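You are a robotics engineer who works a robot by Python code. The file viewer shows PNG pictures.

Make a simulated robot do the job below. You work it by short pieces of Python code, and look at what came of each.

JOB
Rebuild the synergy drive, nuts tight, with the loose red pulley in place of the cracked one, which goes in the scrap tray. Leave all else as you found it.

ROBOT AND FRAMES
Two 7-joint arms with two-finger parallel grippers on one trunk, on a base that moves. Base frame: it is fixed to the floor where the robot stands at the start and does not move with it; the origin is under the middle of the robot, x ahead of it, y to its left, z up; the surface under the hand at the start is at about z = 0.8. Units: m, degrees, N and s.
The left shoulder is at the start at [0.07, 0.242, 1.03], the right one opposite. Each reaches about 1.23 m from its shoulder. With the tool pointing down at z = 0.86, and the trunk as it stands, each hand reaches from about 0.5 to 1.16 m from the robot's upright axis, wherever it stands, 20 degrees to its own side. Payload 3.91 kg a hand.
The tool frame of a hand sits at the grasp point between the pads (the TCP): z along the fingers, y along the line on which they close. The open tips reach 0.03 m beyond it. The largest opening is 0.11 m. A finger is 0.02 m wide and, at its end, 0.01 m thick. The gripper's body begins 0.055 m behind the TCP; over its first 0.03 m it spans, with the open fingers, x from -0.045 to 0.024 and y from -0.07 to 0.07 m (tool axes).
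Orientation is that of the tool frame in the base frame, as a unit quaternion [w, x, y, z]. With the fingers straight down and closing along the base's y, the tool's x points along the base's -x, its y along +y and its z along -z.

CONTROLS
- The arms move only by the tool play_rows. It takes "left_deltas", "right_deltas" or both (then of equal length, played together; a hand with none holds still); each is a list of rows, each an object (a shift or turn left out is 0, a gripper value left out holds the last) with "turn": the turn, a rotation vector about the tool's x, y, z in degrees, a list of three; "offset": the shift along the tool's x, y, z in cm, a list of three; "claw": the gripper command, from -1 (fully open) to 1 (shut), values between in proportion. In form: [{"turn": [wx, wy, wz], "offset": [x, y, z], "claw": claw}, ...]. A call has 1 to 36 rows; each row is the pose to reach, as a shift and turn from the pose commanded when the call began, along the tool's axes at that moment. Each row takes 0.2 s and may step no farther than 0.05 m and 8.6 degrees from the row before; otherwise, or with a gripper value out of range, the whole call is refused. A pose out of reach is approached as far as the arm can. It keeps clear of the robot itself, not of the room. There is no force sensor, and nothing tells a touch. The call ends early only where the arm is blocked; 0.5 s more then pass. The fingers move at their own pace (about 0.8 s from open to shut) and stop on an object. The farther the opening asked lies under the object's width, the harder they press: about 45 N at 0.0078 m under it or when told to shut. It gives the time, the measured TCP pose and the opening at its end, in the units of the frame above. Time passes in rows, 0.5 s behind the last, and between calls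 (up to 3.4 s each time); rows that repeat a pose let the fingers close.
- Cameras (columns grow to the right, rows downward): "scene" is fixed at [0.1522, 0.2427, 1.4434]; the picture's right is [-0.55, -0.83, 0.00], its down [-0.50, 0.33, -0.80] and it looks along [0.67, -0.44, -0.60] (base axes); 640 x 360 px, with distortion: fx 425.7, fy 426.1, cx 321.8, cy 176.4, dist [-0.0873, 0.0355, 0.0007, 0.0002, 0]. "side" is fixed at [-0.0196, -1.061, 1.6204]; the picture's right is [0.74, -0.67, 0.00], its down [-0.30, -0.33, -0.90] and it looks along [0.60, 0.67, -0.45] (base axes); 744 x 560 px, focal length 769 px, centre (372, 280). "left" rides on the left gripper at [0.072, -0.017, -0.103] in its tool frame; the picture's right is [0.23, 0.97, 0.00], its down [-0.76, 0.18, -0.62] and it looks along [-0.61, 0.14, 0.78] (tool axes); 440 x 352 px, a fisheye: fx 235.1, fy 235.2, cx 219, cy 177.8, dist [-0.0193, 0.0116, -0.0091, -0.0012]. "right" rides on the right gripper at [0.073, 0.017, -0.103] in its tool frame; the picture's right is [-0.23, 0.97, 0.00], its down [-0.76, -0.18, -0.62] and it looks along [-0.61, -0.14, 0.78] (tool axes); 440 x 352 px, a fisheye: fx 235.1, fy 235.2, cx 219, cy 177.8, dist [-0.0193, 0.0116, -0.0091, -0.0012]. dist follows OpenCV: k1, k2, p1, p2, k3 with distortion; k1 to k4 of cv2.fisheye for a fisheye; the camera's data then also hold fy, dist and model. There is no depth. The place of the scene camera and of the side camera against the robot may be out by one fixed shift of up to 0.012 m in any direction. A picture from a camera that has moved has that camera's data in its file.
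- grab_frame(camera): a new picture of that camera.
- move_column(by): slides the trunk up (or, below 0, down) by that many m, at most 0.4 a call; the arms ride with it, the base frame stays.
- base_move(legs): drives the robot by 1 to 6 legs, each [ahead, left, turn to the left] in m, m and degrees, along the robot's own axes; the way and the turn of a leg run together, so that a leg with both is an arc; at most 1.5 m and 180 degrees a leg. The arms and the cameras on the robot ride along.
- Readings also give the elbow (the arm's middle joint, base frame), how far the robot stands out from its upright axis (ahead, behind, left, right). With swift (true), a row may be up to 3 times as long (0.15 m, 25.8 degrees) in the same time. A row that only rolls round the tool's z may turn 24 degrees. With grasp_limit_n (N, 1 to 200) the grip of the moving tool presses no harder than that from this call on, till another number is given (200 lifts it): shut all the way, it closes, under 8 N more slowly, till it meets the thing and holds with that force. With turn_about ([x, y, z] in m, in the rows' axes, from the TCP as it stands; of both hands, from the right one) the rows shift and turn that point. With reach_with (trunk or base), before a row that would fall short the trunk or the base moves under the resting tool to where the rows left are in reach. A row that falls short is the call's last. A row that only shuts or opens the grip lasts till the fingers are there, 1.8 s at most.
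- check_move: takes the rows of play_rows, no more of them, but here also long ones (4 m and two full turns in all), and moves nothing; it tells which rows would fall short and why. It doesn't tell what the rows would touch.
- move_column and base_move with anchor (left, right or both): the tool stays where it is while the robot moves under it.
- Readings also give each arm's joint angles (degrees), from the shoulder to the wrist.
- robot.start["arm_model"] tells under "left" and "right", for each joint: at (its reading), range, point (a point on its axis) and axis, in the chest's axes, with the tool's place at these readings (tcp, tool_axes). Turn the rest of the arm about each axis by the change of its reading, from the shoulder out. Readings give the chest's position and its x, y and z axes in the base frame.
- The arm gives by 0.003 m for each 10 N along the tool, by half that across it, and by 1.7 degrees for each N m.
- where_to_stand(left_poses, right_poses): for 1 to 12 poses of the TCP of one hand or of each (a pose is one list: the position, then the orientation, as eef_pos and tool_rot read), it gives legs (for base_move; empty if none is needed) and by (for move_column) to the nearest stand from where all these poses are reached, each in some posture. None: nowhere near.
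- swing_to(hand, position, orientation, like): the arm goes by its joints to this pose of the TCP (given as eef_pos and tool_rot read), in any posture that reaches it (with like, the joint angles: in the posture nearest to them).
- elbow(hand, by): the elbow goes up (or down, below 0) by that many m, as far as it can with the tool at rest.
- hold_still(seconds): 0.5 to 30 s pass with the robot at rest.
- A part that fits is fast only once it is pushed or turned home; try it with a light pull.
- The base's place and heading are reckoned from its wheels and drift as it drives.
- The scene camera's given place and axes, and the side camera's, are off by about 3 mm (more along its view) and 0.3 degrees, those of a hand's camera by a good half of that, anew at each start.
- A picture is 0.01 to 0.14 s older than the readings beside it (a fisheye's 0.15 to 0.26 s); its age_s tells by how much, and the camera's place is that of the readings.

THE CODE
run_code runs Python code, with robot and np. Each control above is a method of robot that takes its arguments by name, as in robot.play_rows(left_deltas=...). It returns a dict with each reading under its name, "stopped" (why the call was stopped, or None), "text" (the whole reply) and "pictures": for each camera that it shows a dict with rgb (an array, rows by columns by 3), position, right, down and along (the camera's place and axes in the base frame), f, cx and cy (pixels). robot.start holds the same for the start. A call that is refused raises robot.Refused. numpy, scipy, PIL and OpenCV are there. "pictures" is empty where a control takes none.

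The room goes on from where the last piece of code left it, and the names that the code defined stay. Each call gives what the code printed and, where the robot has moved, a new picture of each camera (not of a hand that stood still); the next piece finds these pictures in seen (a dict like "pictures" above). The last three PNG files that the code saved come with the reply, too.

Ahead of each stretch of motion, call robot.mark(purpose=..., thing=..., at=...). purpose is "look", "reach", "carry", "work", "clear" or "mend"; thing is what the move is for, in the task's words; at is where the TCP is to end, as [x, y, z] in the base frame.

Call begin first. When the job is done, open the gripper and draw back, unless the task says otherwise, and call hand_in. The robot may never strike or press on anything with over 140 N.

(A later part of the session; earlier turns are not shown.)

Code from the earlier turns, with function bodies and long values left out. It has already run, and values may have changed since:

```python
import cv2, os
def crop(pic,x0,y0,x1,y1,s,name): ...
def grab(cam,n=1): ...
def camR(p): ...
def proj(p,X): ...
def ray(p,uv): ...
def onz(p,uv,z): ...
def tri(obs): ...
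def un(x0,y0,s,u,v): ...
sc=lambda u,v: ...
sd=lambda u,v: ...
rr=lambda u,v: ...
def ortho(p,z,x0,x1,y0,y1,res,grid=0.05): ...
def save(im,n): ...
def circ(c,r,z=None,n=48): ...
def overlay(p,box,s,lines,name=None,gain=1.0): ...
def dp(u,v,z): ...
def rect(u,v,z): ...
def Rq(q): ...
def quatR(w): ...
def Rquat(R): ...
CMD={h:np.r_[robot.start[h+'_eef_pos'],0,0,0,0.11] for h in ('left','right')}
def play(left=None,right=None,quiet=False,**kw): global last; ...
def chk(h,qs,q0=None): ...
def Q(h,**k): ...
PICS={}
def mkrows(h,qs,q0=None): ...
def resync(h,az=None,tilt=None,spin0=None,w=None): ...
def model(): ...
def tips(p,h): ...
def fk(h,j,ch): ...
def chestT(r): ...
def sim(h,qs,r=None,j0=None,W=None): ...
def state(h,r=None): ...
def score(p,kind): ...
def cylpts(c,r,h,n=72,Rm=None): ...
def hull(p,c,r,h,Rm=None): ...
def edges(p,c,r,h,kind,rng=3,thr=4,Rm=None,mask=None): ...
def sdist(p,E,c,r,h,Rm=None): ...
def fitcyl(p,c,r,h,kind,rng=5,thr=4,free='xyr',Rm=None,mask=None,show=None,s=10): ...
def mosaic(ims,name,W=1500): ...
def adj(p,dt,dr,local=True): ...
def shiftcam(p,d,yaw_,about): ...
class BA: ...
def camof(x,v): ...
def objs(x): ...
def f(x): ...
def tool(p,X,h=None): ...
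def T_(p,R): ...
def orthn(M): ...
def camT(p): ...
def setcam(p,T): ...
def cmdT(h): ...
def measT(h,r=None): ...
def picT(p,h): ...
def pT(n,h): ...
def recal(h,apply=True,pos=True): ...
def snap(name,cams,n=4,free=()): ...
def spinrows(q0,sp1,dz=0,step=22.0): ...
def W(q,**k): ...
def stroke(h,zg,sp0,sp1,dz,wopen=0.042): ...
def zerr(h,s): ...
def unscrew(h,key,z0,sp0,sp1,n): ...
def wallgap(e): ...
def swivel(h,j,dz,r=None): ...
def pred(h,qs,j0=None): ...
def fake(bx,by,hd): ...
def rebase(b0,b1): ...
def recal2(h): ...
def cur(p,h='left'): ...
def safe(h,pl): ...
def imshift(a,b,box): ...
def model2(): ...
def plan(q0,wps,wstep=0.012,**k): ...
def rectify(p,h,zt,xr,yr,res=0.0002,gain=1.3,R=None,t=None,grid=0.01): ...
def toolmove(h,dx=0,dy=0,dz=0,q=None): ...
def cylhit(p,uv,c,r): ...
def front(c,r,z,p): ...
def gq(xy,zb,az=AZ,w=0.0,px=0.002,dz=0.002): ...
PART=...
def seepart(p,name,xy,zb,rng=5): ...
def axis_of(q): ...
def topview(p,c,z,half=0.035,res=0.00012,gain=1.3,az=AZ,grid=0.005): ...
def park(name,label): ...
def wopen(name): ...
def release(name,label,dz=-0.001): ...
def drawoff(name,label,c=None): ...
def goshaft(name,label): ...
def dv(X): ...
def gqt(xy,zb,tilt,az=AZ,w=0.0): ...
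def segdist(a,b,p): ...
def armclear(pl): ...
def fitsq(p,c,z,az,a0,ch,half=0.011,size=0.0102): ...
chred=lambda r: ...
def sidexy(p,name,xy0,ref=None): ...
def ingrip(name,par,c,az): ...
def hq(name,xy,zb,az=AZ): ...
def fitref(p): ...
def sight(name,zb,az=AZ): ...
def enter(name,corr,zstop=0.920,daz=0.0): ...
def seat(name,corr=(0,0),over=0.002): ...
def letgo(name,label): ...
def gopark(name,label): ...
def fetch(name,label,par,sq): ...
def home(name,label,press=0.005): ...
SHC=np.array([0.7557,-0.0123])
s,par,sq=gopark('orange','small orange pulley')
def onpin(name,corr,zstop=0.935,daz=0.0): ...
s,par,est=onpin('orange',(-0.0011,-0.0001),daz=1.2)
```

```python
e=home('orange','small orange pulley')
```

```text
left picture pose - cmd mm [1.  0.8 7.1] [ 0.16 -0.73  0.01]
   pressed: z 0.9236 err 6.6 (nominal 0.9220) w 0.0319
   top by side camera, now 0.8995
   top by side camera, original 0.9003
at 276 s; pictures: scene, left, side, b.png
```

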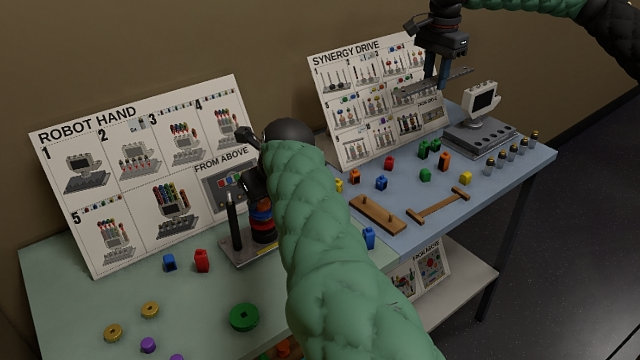

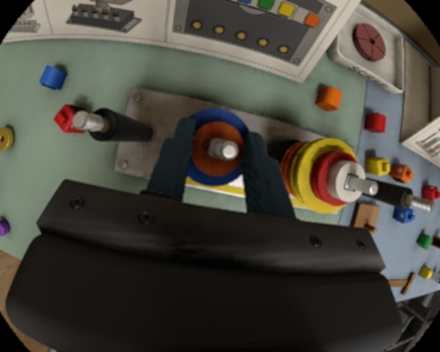

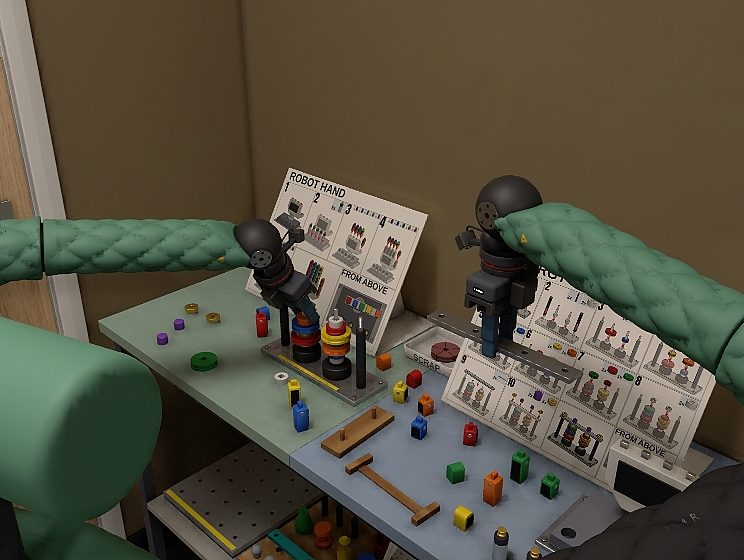

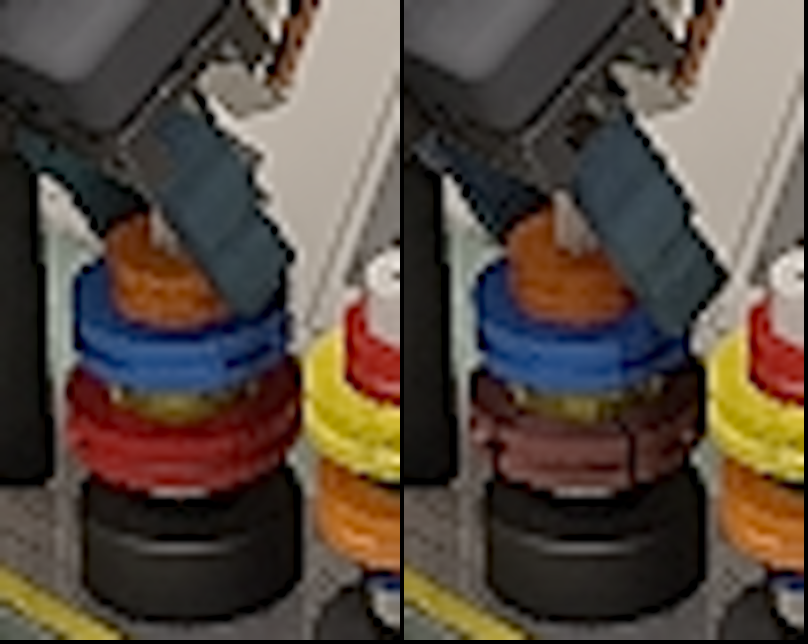

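```python
letgo('orange','small orange pulley')
s,par,sq=gopark('green','green pulley')
```

```text
rows 16 wall gap 0.145 j7 [21. 31.] end j [ 103.   51. -108.  101.  -94.   53.   22.]
left t=280.7 pos [0.5885 0.1123 0.8575] err mm [-1.7  0.8 -0.5] rot err [ 0.14 -0.26 -0.12] w 0.0647 
   j [103.0, 51.3, -107.6, 101.5, -95.1, 52.5, 22.4] elbow [-0.0045, 0.1856, 1.1015] base [0.0058, -0.5812, 34.2] chest [0.0134, -0.5815, 1.0292] [("left joints allow a turn about the tool's z of", [190.0, -150.0])] stop: None
   left picture pose - cmd mm [-0.1  0.6  0. ] [ 0.08 -0.14 -0.02]
   green [0.5996 0.1124 0.814  0.0256 0.013 ] res 0.10 off mm [1.05 0.38]
   hole [ 0.05    0.0341 -0.8362  9.8419  0.7565]
   side moved mm [0.7 0. ]
at 281 s; pictures: scene, left, side, a.png
```

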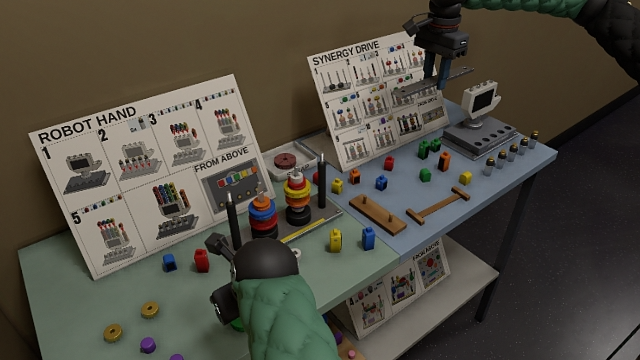

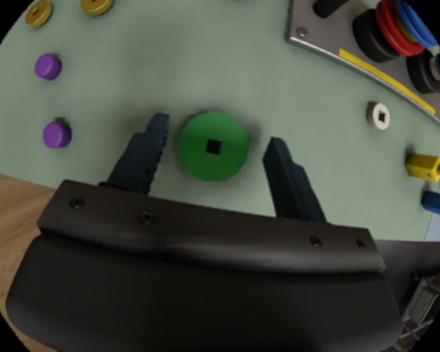

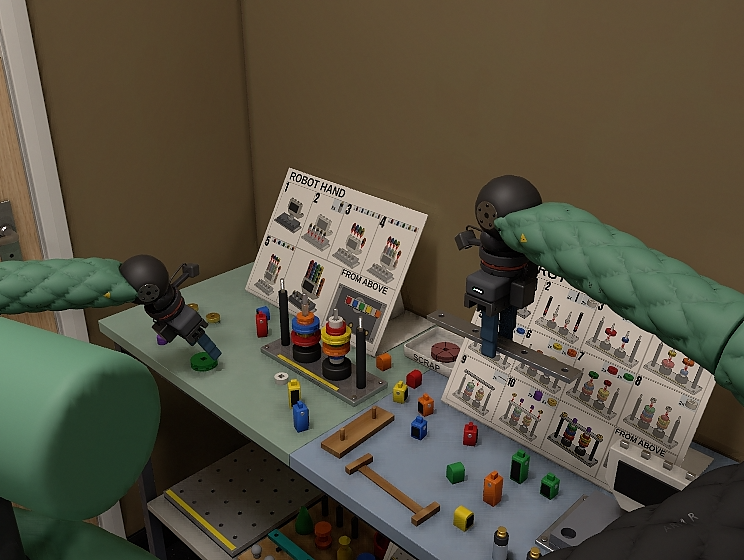

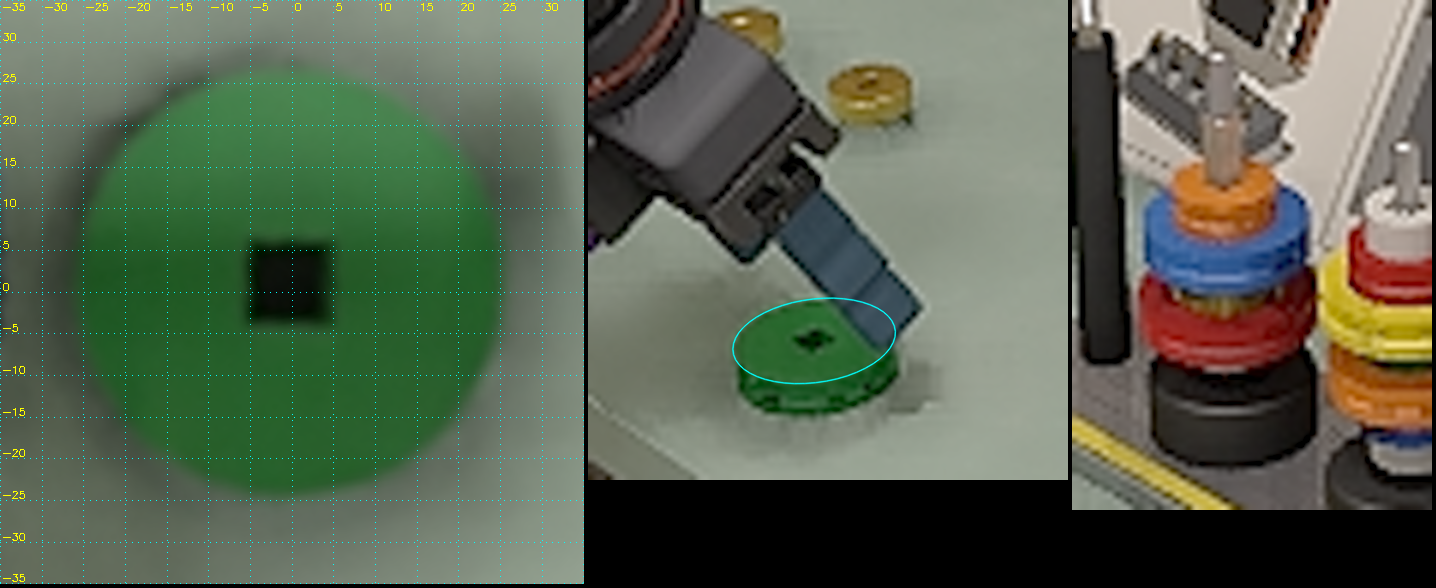

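```python
r_=fetch('green','green pulley',par,sq)
```

```text
left t=283.1 pos [0.5914 0.1109 0.8325] err mm [ 0.1 -0.9 -1.5] rot err [ 0.1   0.1  -0.01] w 0.0498 
   j [101.2, 50.8, -107.9, 101.1, -97.0, 51.4, 23.7] elbow [0.0056, 0.1879, 1.0881] base [0.0058, -0.5812, 34.2] chest [0.0134, -0.5815, 1.0292] [("left joints allow a turn about the tool's z of", [190.0, -150.0])] stop: None
   left picture pose - cmd mm [ 0.1  0.3 -0.7] [ 0.04  0.19 -0.03]
   green [0.5973 0.1122 0.814  0.0259 0.013 ] res 0.10 off mm [-2.29 -0.19]
   hole in grip [-0.1152  0.1281 -1.2088 10.0777  0.64  ]
   rows 16 wall gap 0.144 j7 [22. 28.] end j [ 108.   31. -102.   88.  -88.   61.   28.]
left t=287.0 pos [ 0.7488 -0.0138  0.9871] err mm [-0.9 -1.1 -0.9] rot err [ 0.23 -0.26  0.02] w 0.0498 
   j [108.2, 31.6, -102.6, 88.7, -89.0, 60.0, 28.6] elbow [0.1638, 0.1197, 1.1707] base [0.0058, -0.5812, 34.2] chest [0.0159, -0.5815, 1.0276] [("left joints allow a turn about the tool's z of", [200.0, -140.0])] stop: None
   left picture pose - cmd mm [-1.   1.6 -0. ] [ 0.21 -0.31 -0.05]
   green [ 0.7559 -0.0124  0.968   0.0256  0.013 ] res 0.20 off mm [-2.11 -0.22]
   part [ 0.7559 -0.0124] shaft est [ 0.7549 -0.0134] (np.float64(0.42), np.float64(0.53)) shaft - part mm [-0.96 -1.03]
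at 287 s; pictures: scene, left, side, a.png
```

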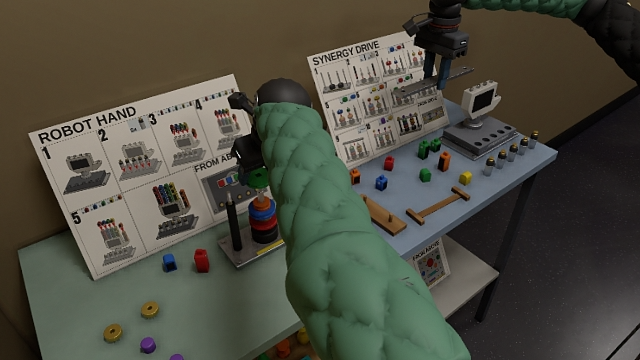

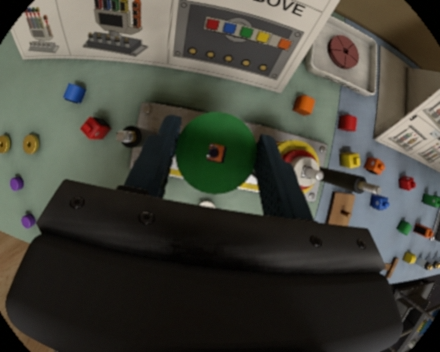

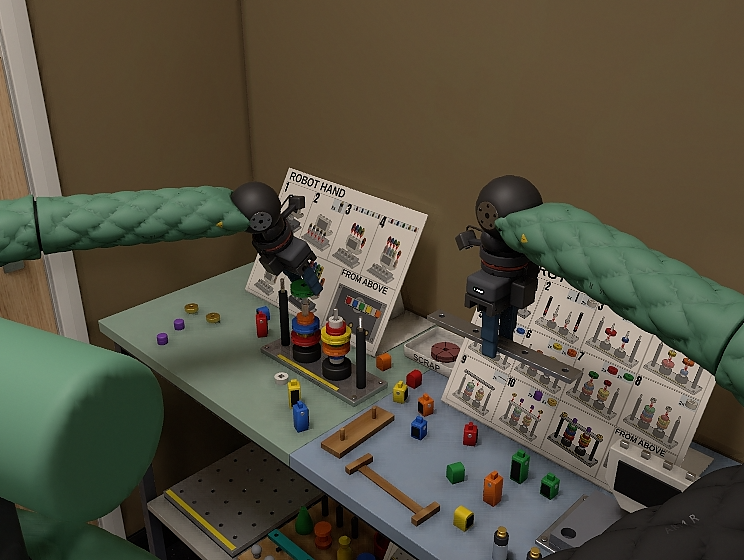

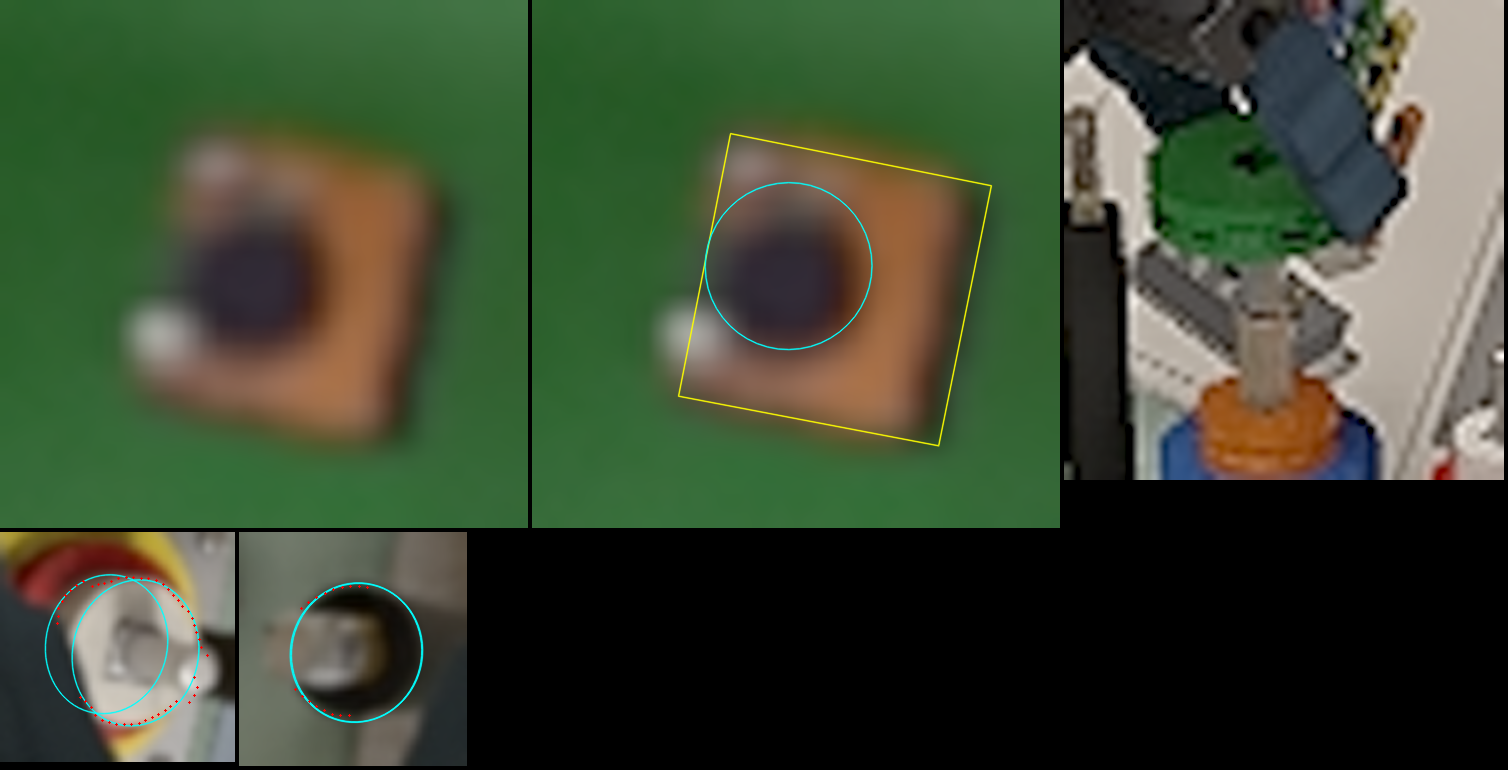

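```python
print(CMD['left'])
s,ez=enter('green',(-0.0005,-0.0003),daz=-0.3)
```

```text
[  0.7497  -0.0127   0.988    3.6     30.     180.       0.    ]
left t=289.1 pos [ 0.749  -0.0146  0.9528] err mm [-0.2 -1.7 -0.2] rot err [ 0.34 -0.26  0.35] w 0.0498 
   j [106.9, 31.5, -104.3, 89.5, -90.7, 57.7, 29.8] elbow [0.1663, 0.1228, 1.1599] base [0.0058, -0.5812, 34.2] chest [0.0136, -0.5823, 1.027] [("left joints allow a turn about the tool's z of", [200.0, -140.0])] stop: None
   left picture pose - cmd mm [ 0.3 -0.6 -0.4] [ 0.22 -0.32  0.23]
   green [ 0.7554 -0.0125  0.933   0.0256  0.013 ] res 0.20 off mm [-2.1  -0.11]
   zerr -0.3
at 289 s; pictures: scene, left, side, a.png
```

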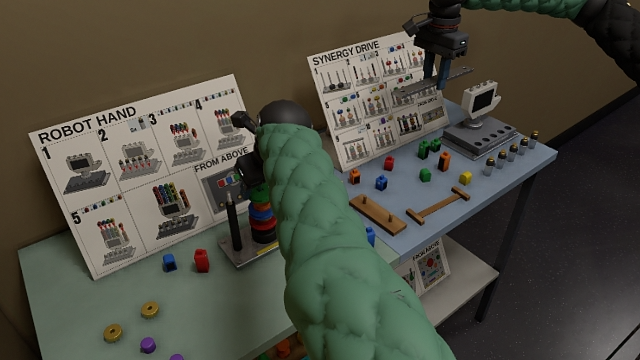

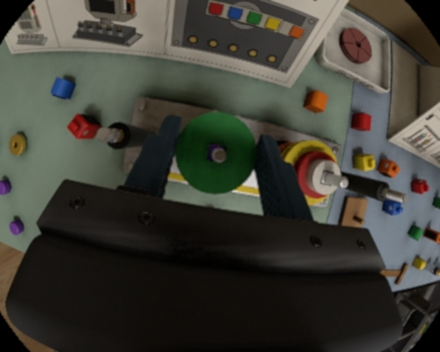

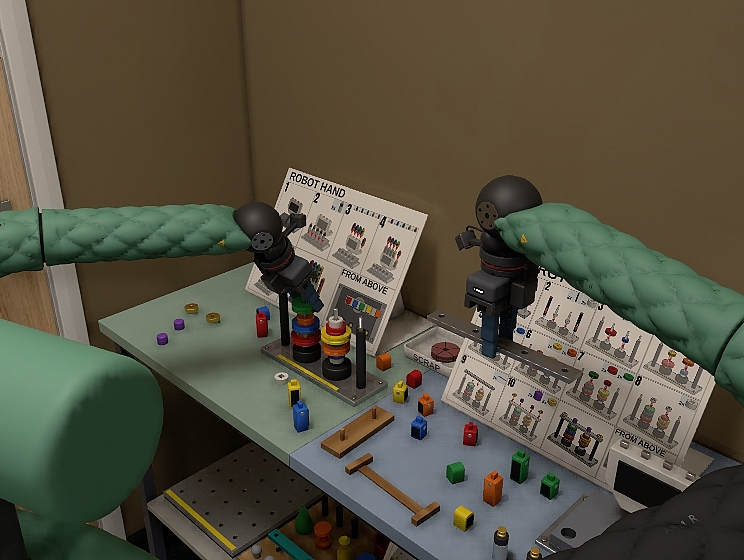

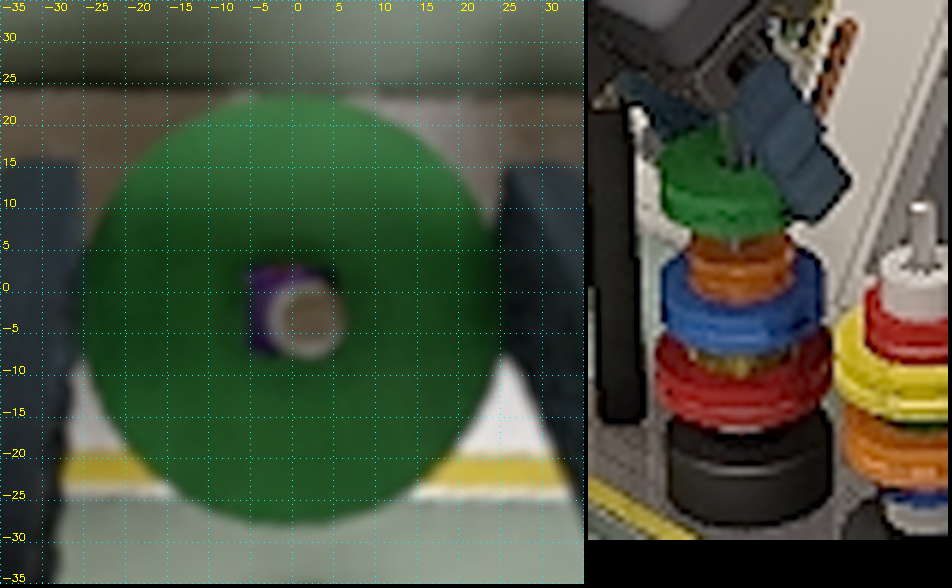

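```python
assert ez<2
e=home('green','green pulley')
```

```text
left picture pose - cmd mm [ 0.2 -0.2  7.1] [ 0.23 -0.75  0.39]
   pressed: z 0.9364 err 6.4 (nominal 0.9350) w 0.0498
   top by side camera, now 0.9125
   top by side camera, original 0.9128
at 291 s; pictures: scene, left, side, b.png
```

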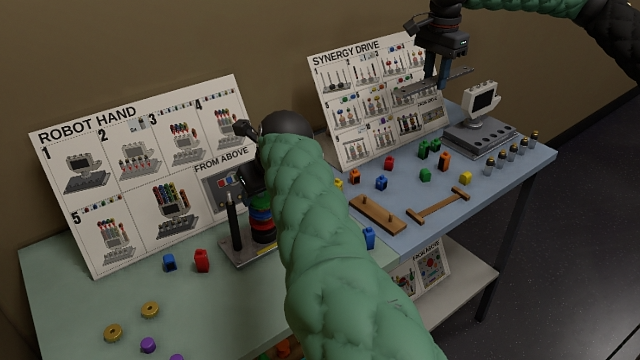

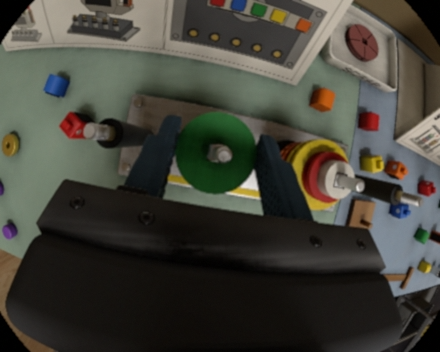

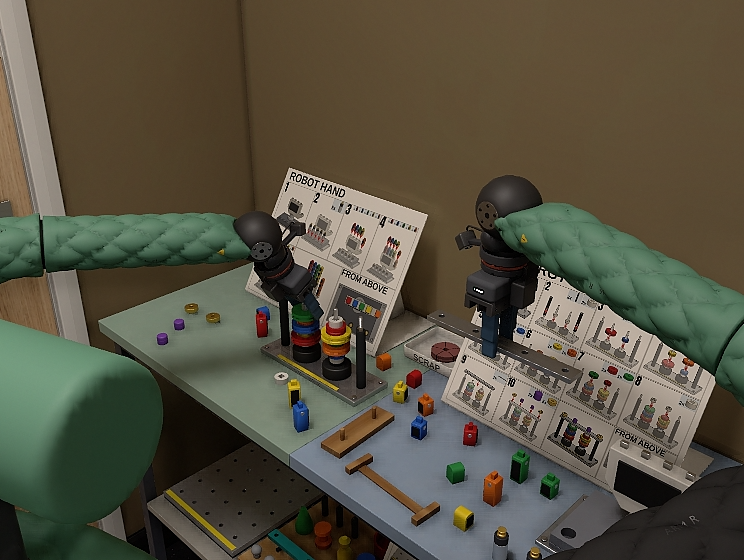

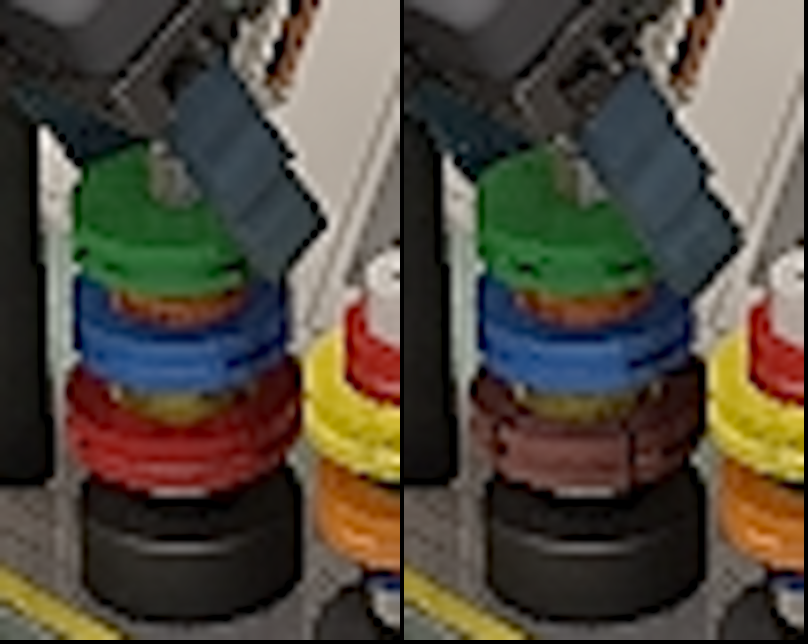

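```python
letgo('green','green pulley')
s,par,sq=gopark('white','white spacer')
```

```text
rows 14 wall gap 0.199 j7 [28. 40.] end j [ 104.   38. -108.  103. -100.   54.   40.]
left t=294.4 pos [ 0.666  -0.0403  0.8557] err mm [-0.4 -2.  -2.3] rot err [0.07 0.1  0.1 ] w 0.0389 
   j [103.9, 38.0, -108.5, 103.8, -101.6, 53.5, 40.9] elbow [0.1137, 0.1502, 1.1266] base [0.0058, -0.5812, 34.2] chest [0.0142, -0.5811, 1.0302] [("left joints allow a turn about the tool's z of", [210.0, -130.0])] stop: None
   left picture pose - cmd mm [-0.7 -1.9 -1.3] [0.19 0.18 0.02]
   white [ 0.6765 -0.0357  0.813   0.0131  0.012 ] res 0.10 off mm [1.85 2.04]
   hole [-0.0351  0.1234 -1.3659  9.854   0.6644]
   side moved mm [0.3 0. ]
at 294 s; pictures: scene, left, side, a.png
```

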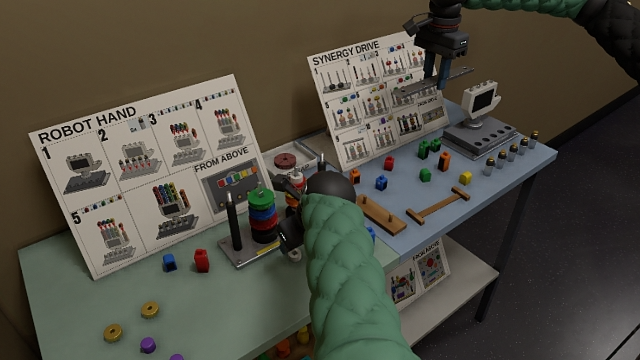

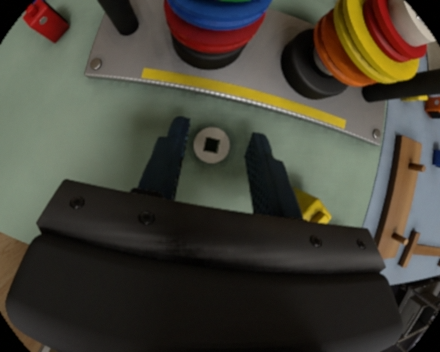

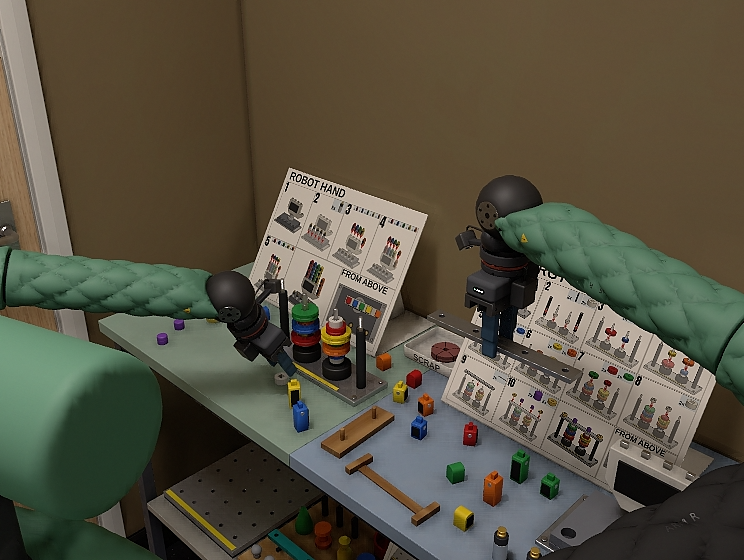

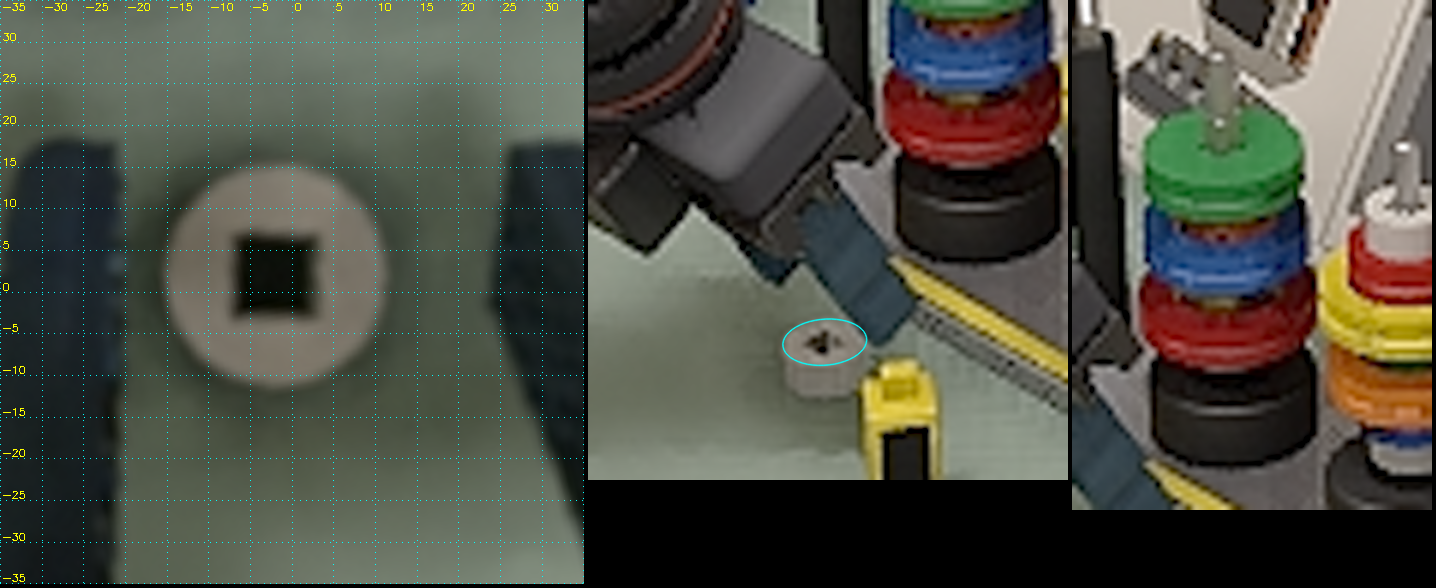

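```python
par[:2]=[0.6752,-0.0372]
r_=fetch('white','white spacer',par,sq)
```

```text
left t=296.2 pos [ 0.6652 -0.039   0.8323] err mm [-1.7 -1.3 -1.7] rot err [-0.28 -0.17  0.19] w 0.0239 
   j [102.1, 38.1, -108.8, 103.6, -103.6, 52.2, 41.6] elbow [0.116, 0.1538, 1.112] base [0.0058, -0.5812, 34.2] chest [0.0142, -0.581, 1.0302] [("left joints allow a turn about the tool's z of", [210.0, -130.0])] stop: None
   left picture pose - cmd mm [-0.4 -1.1 -0.2] [-0.18 -0.26  0.1 ]
   white [ 0.6753 -0.037   0.813   0.0131  0.012 ] res 0.11 off mm [0.12 0.17]
   hole in grip [ 0.094   0.5474 -1.1401  9.2999  0.5233]
   rows 13 wall gap 0.198 j7 [28. 40.] end j [ 108.   31. -103.   88.  -88.   60.   28.]
left t=298.9 pos [ 0.7471 -0.0148  0.9865] err mm [-0.2 -1.8 -1.5] rot err [ 0.08 -0.16  0.1 ] w 0.024 
   j [108.5, 31.7, -103.2, 89.1, -88.8, 59.6, 28.9] elbow [0.1639, 0.1192, 1.1732] base [0.0058, -0.5812, 34.2] chest [0.0147, -0.5823, 1.0293] [("left joints allow a turn about the tool's z of", [200.0, -140.0])] stop: None
   left picture pose - cmd mm [ 0.7 -0.9 -0.4] [ 0.11 -0.24  0.06]
   white [ 0.7557 -0.0122  0.967   0.0131  0.012 ] res 0.20 off mm [0.12 0.22]
   part [ 0.7557 -0.0122] shaft est [ 0.7556 -0.0136] (np.float64(0.4), np.float64(0.32)) shaft - part mm [-0.08 -1.38]
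at 299 s; pictures: scene, left, side, a.png
```

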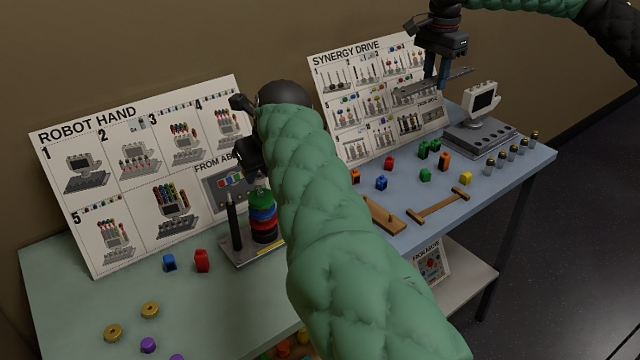

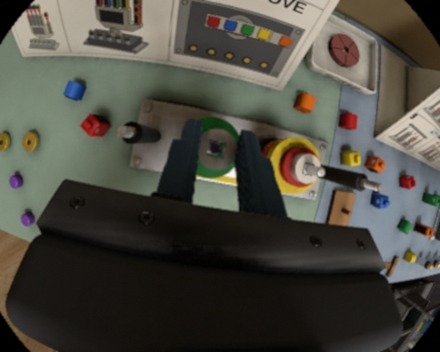

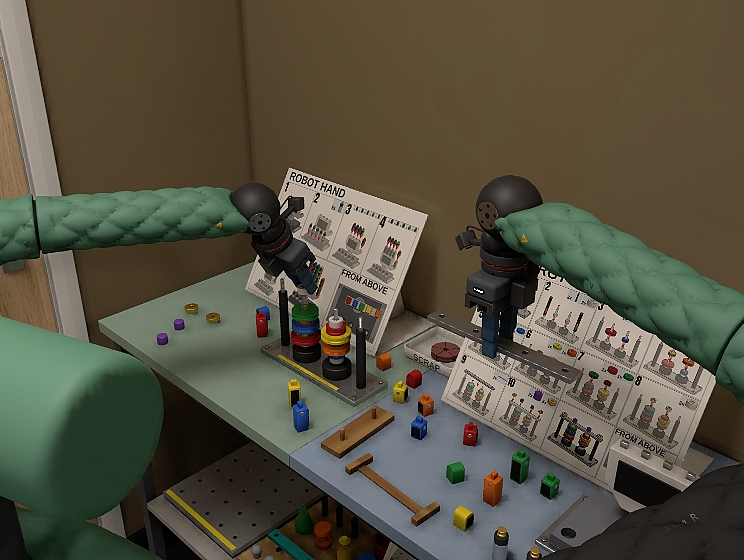

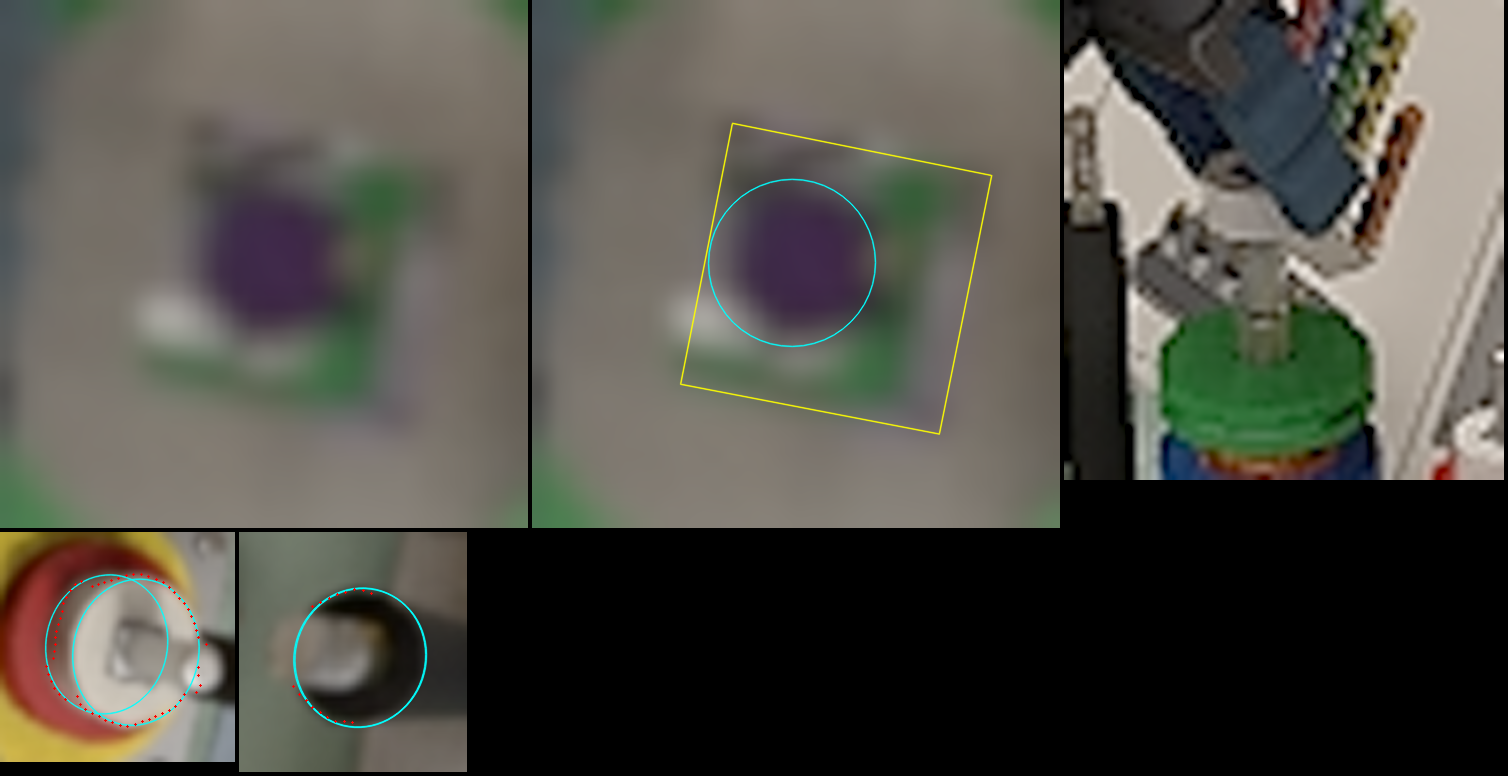

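```python
s,ez=enter('white',(0.0002,-0.0004),zstop=0.921,daz=-0.3)
```

```text
left t=301.0 pos [ 0.7472 -0.0138  0.9549] err mm [-0.3 -0.5  0.9] rot err [ 0.08 -0.05  0.4 ] w 0.0239 
   j [106.6, 31.7, -103.9, 89.7, -90.8, 58.1, 29.8] elbow [0.1648, 0.1249, 1.1581] base [0.0058, -0.5812, 34.2] chest [0.0143, -0.5823, 1.0293] [("left joints allow a turn about the tool's z of", [200.0, -140.0])] stop: None
   left picture pose - cmd mm [ 0.5 -0.5  0.1] [ 0.07 -0.16  0.36]
   white [ 0.7559 -0.0128  0.933   0.0131  0.012 ] res 0.20 off mm [0.15 0.1 ]
   zerr 0.5
at 301 s; pictures: scene, left, side, a.png
```

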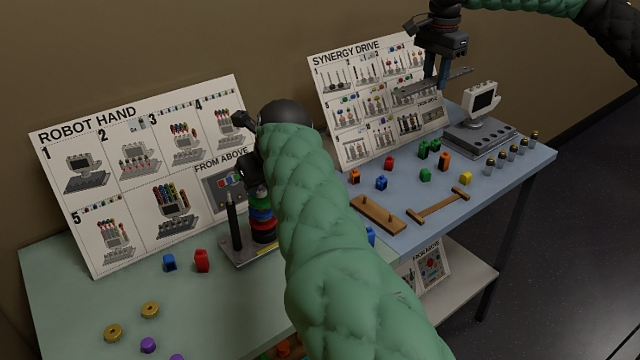

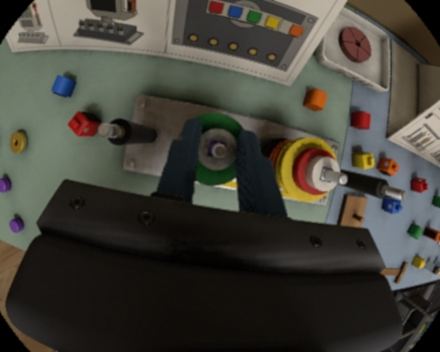

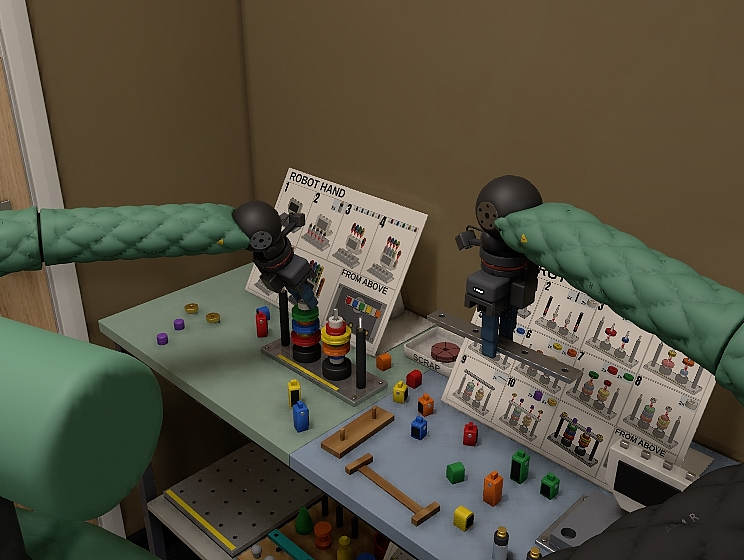

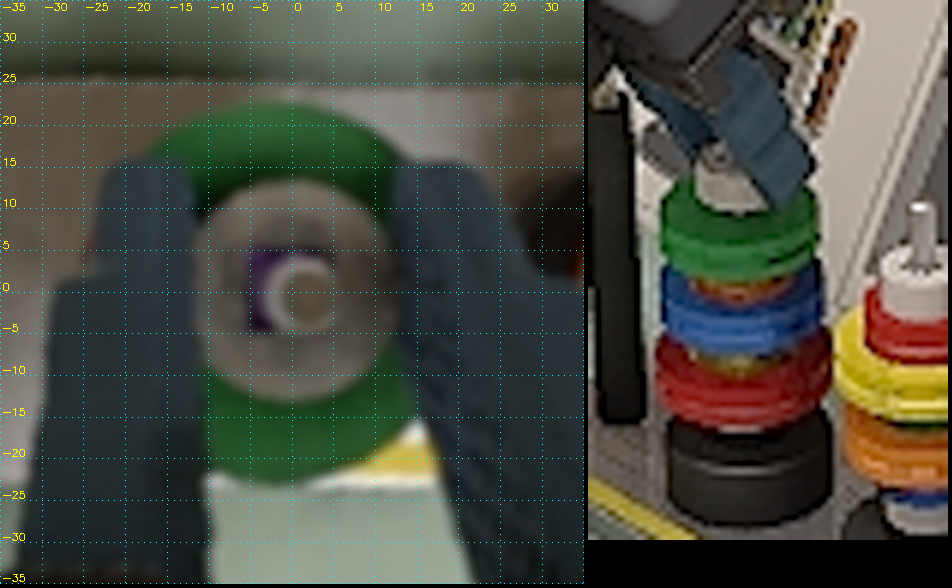

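```python
e=home('white','white spacer')
```

```text
left picture pose - cmd mm [-0.7  0.3  6.2] [ 0.1 -0.6  0.4]
   pressed: z 0.9484 err 5.4 (nominal 0.9480) w 0.0239
at 303 s; pictures: scene, left, side, b.png
```

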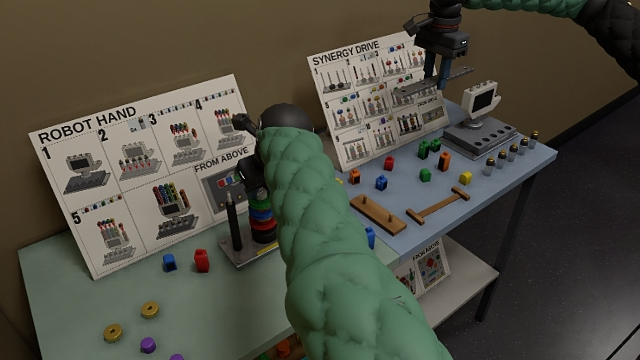

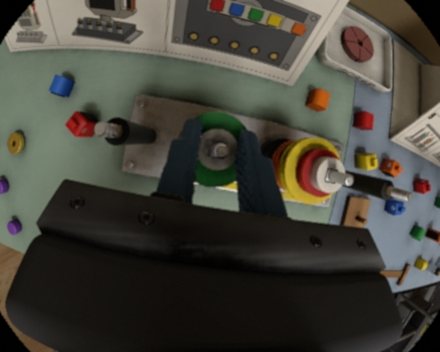

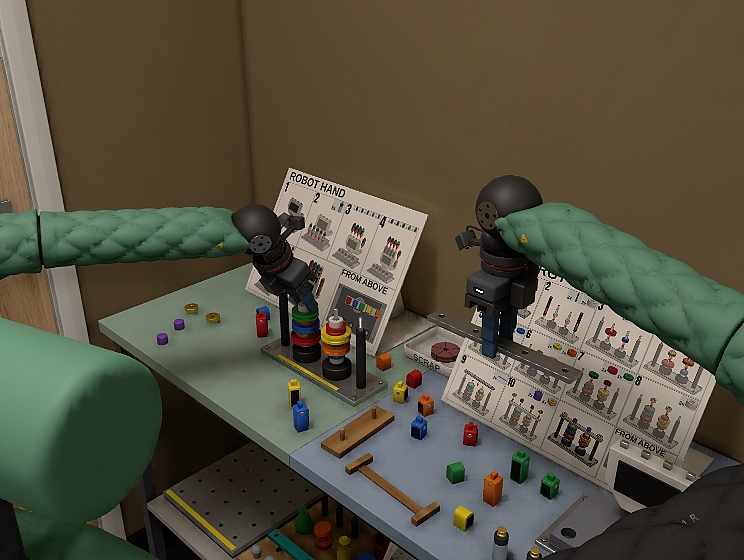

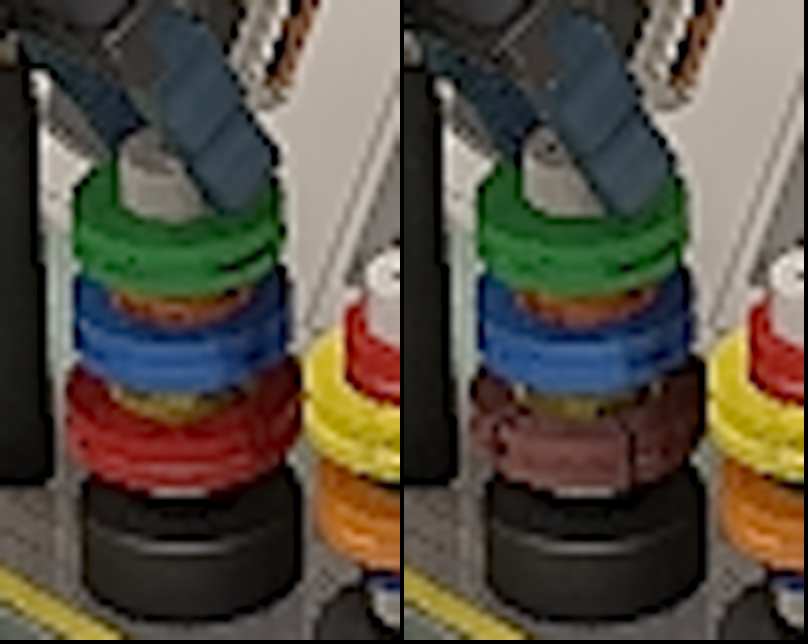

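```python
ims=[]
for k in ['hovCL','capL0','capL1','hovCR','capR0','capR1','hovNR','nutR0','nutRoff','hovL','nutL0','nutLoff']:
    p=PICS[k]['left']; print(k,np.round(p['left_cmd'],4),p['left_w'],'meas-cmd',np.round((p['left_meas'][:3,3]-p['left_p'])*1000,1),list(PICS[k]))
    im=overlay(p,(165,95,275,215),3,[],None,1.3); cv2.putText(im,k,(5,18),0,0.6,(255,255,0),2); ims.append(im)
mosaic(ims,'a.png',1400)
ims=[]
for k in ['B1','B2']:
    print(k,np.round(PICS[k]['right']['right_cmd'],4),list(PICS[k]))
    ims.append(overlay(PICS[k]['right'],(0,0,440,352),2,[],None,1.3))
mosaic(ims,'b.png',1800)
mosaic([overlay(PICS[k]['side'],(255,255,395,375),6,[],None,1.4) for k in ['B1','B2']],'c.png',1800)
```

```text
hovCL [  0.753  -0.01    1.002   0.      0.    274.      0.045] 0.0451 meas-cmd [ 0.6 -3.7  2. ] ['left', 'side', 'scene']
capL0 [  0.754   -0.0111   0.9755   0.       0.     274.       0.    ] 0.0209 meas-cmd [ 0.9 -2.9 -1. ] ['left', 'side']
capL1 [  0.754   -0.0111   1.0055   0.       0.     274.       0.    ] 0.0209 meas-cmd [ 0.2 -1.9  1.2] ['left', 'side']
hovCR [  0.7594  -0.0969   1.002    0.       0.     154.       0.04  ] 0.0399 meas-cmd [ 3.8 -3.5 -1.1] ['left', 'side']
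capR0 [  0.7574  -0.0971   0.976    0.       0.     154.       0.    ] 0.0206 meas-cmd [ 0.3 -1.8 -0.6] ['left', 'side']
capR1 [  0.7574  -0.0971   1.006    0.       0.     154.       0.    ] 0.0204 meas-cmd [ 0.3 -2.4 -1.3] ['left', 'side']
hovNR [  0.7614  -0.1622   0.995    0.       0.     -10.       0.046 ] 0.0454 meas-cmd [ 0.4 -1.3 -1. ] ['left', 'side']
nutR0 [  0.7628  -0.1629   0.9742   0.       0.     -12.       0.042 ] 0.0423 meas-cmd [ 0.9 -0.4 -1.1] ['left']
nutRoff [  0.7619  -0.163    1.002    0.       0.     318.       0.    ] 0.0272 meas-cmd [-0.1 -3.6 -2.1] ['left', 'side']
Traceback (most recent call last):
  File "code101", line 3, in <module>
    p=PICS[k]['left']; print(k,np.round(p['left_cmd'],4),p['left_w'],'meas-cmd',np.round((p['left_meas'][:3,3]-p['left_p'])*1000,1),list(PICS[k]))
                                                                                          ~^^^^^^^^^^^^^
KeyError: 'left_meas'
at 303 s; pictures: none, as the robot has not moved
```

```python
ims=[]
for k in ['hovCL','capL0','capL1','hovCR','capR0','capR1','hovNR','nutR0','nutRoff','hovL','nutL0','nutLoff']:
    p=PICS[k]['left']; print(k,np.round(p.get('left_cmd',0),4),p.get('left_w'),list(PICS[k]))
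    im=overlay(p,(165,95,275,215),3,[],None,1.3); cv2.putText(im,k,(5,18),0,0.6,(255,255,0),2); ims.append(im)
mosaic(ims,'a.png',1400)
ims=[]
for k in ['B1','B2']:
    print(k,np.round(PICS[k]['right']['right_cmd'],4),list(PICS[k]))
    ims.append(overlay(PICS[k]['right'],(0,0,440,352),2,[],None,1.3))
mosaic(ims,'b.png',1800)
mosaic([overlay(PICS[k]['side'],(255,255,395,375),6,[],None,1.4) for k in ['B1','B2']],'c.png',1800)
```

```text
hovCL [  0.753  -0.01    1.002   0.      0.    274.      0.045] 0.0451 ['left', 'side', 'scene']
capL0 [  0.754   -0.0111   0.9755   0.       0.     274.       0.    ] 0.0209 ['left', 'side']
capL1 [  0.754   -0.0111   1.0055   0.       0.     274.       0.    ] 0.0209 ['left', 'side']
hovCR [  0.7594  -0.0969   1.002    0.       0.     154.       0.04  ] 0.0399 ['left', 'side']
capR0 [  0.7574  -0.0971   0.976    0.       0.     154.       0.    ] 0.0206 ['left', 'side']
capR1 [  0.7574  -0.0971   1.006    0.       0.     154.       0.    ] 0.0204 ['left', 'side']
hovNR [  0.7614  -0.1622   0.995    0.       0.     -10.       0.046 ] 0.0454 ['left', 'side']
nutR0 [  0.7628  -0.1629   0.9742   0.       0.     -12.       0.042 ] 0.0423 ['left']
nutRoff [  0.7619  -0.163    1.002    0.       0.     318.       0.    ] 0.0272 ['left', 'side']
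hovL [  0.749   0.053   1.005   0.      0.    -12.      0.055] 0.055 ['left', 'scene', 'side']
nutL0 [  0.7492   0.0548   0.9745   0.       0.     -12.       0.042 ] 0.0421 ['left', 'side']
nutLoff [  0.7492   0.0551   1.012    0.       0.     314.       0.    ] 0.0268 ['left', 'side']
B1 [  0.7581  -0.0511   0.951    0.       0.     -86.4      0.    ] ['right', 'side', 'scene']
B2 [  0.7575  -0.0511   0.981    0.       0.     -86.4      0.    ] ['right', 'side', 'scene']
at 303 s; pictures: a.png, b.png, c.png
```

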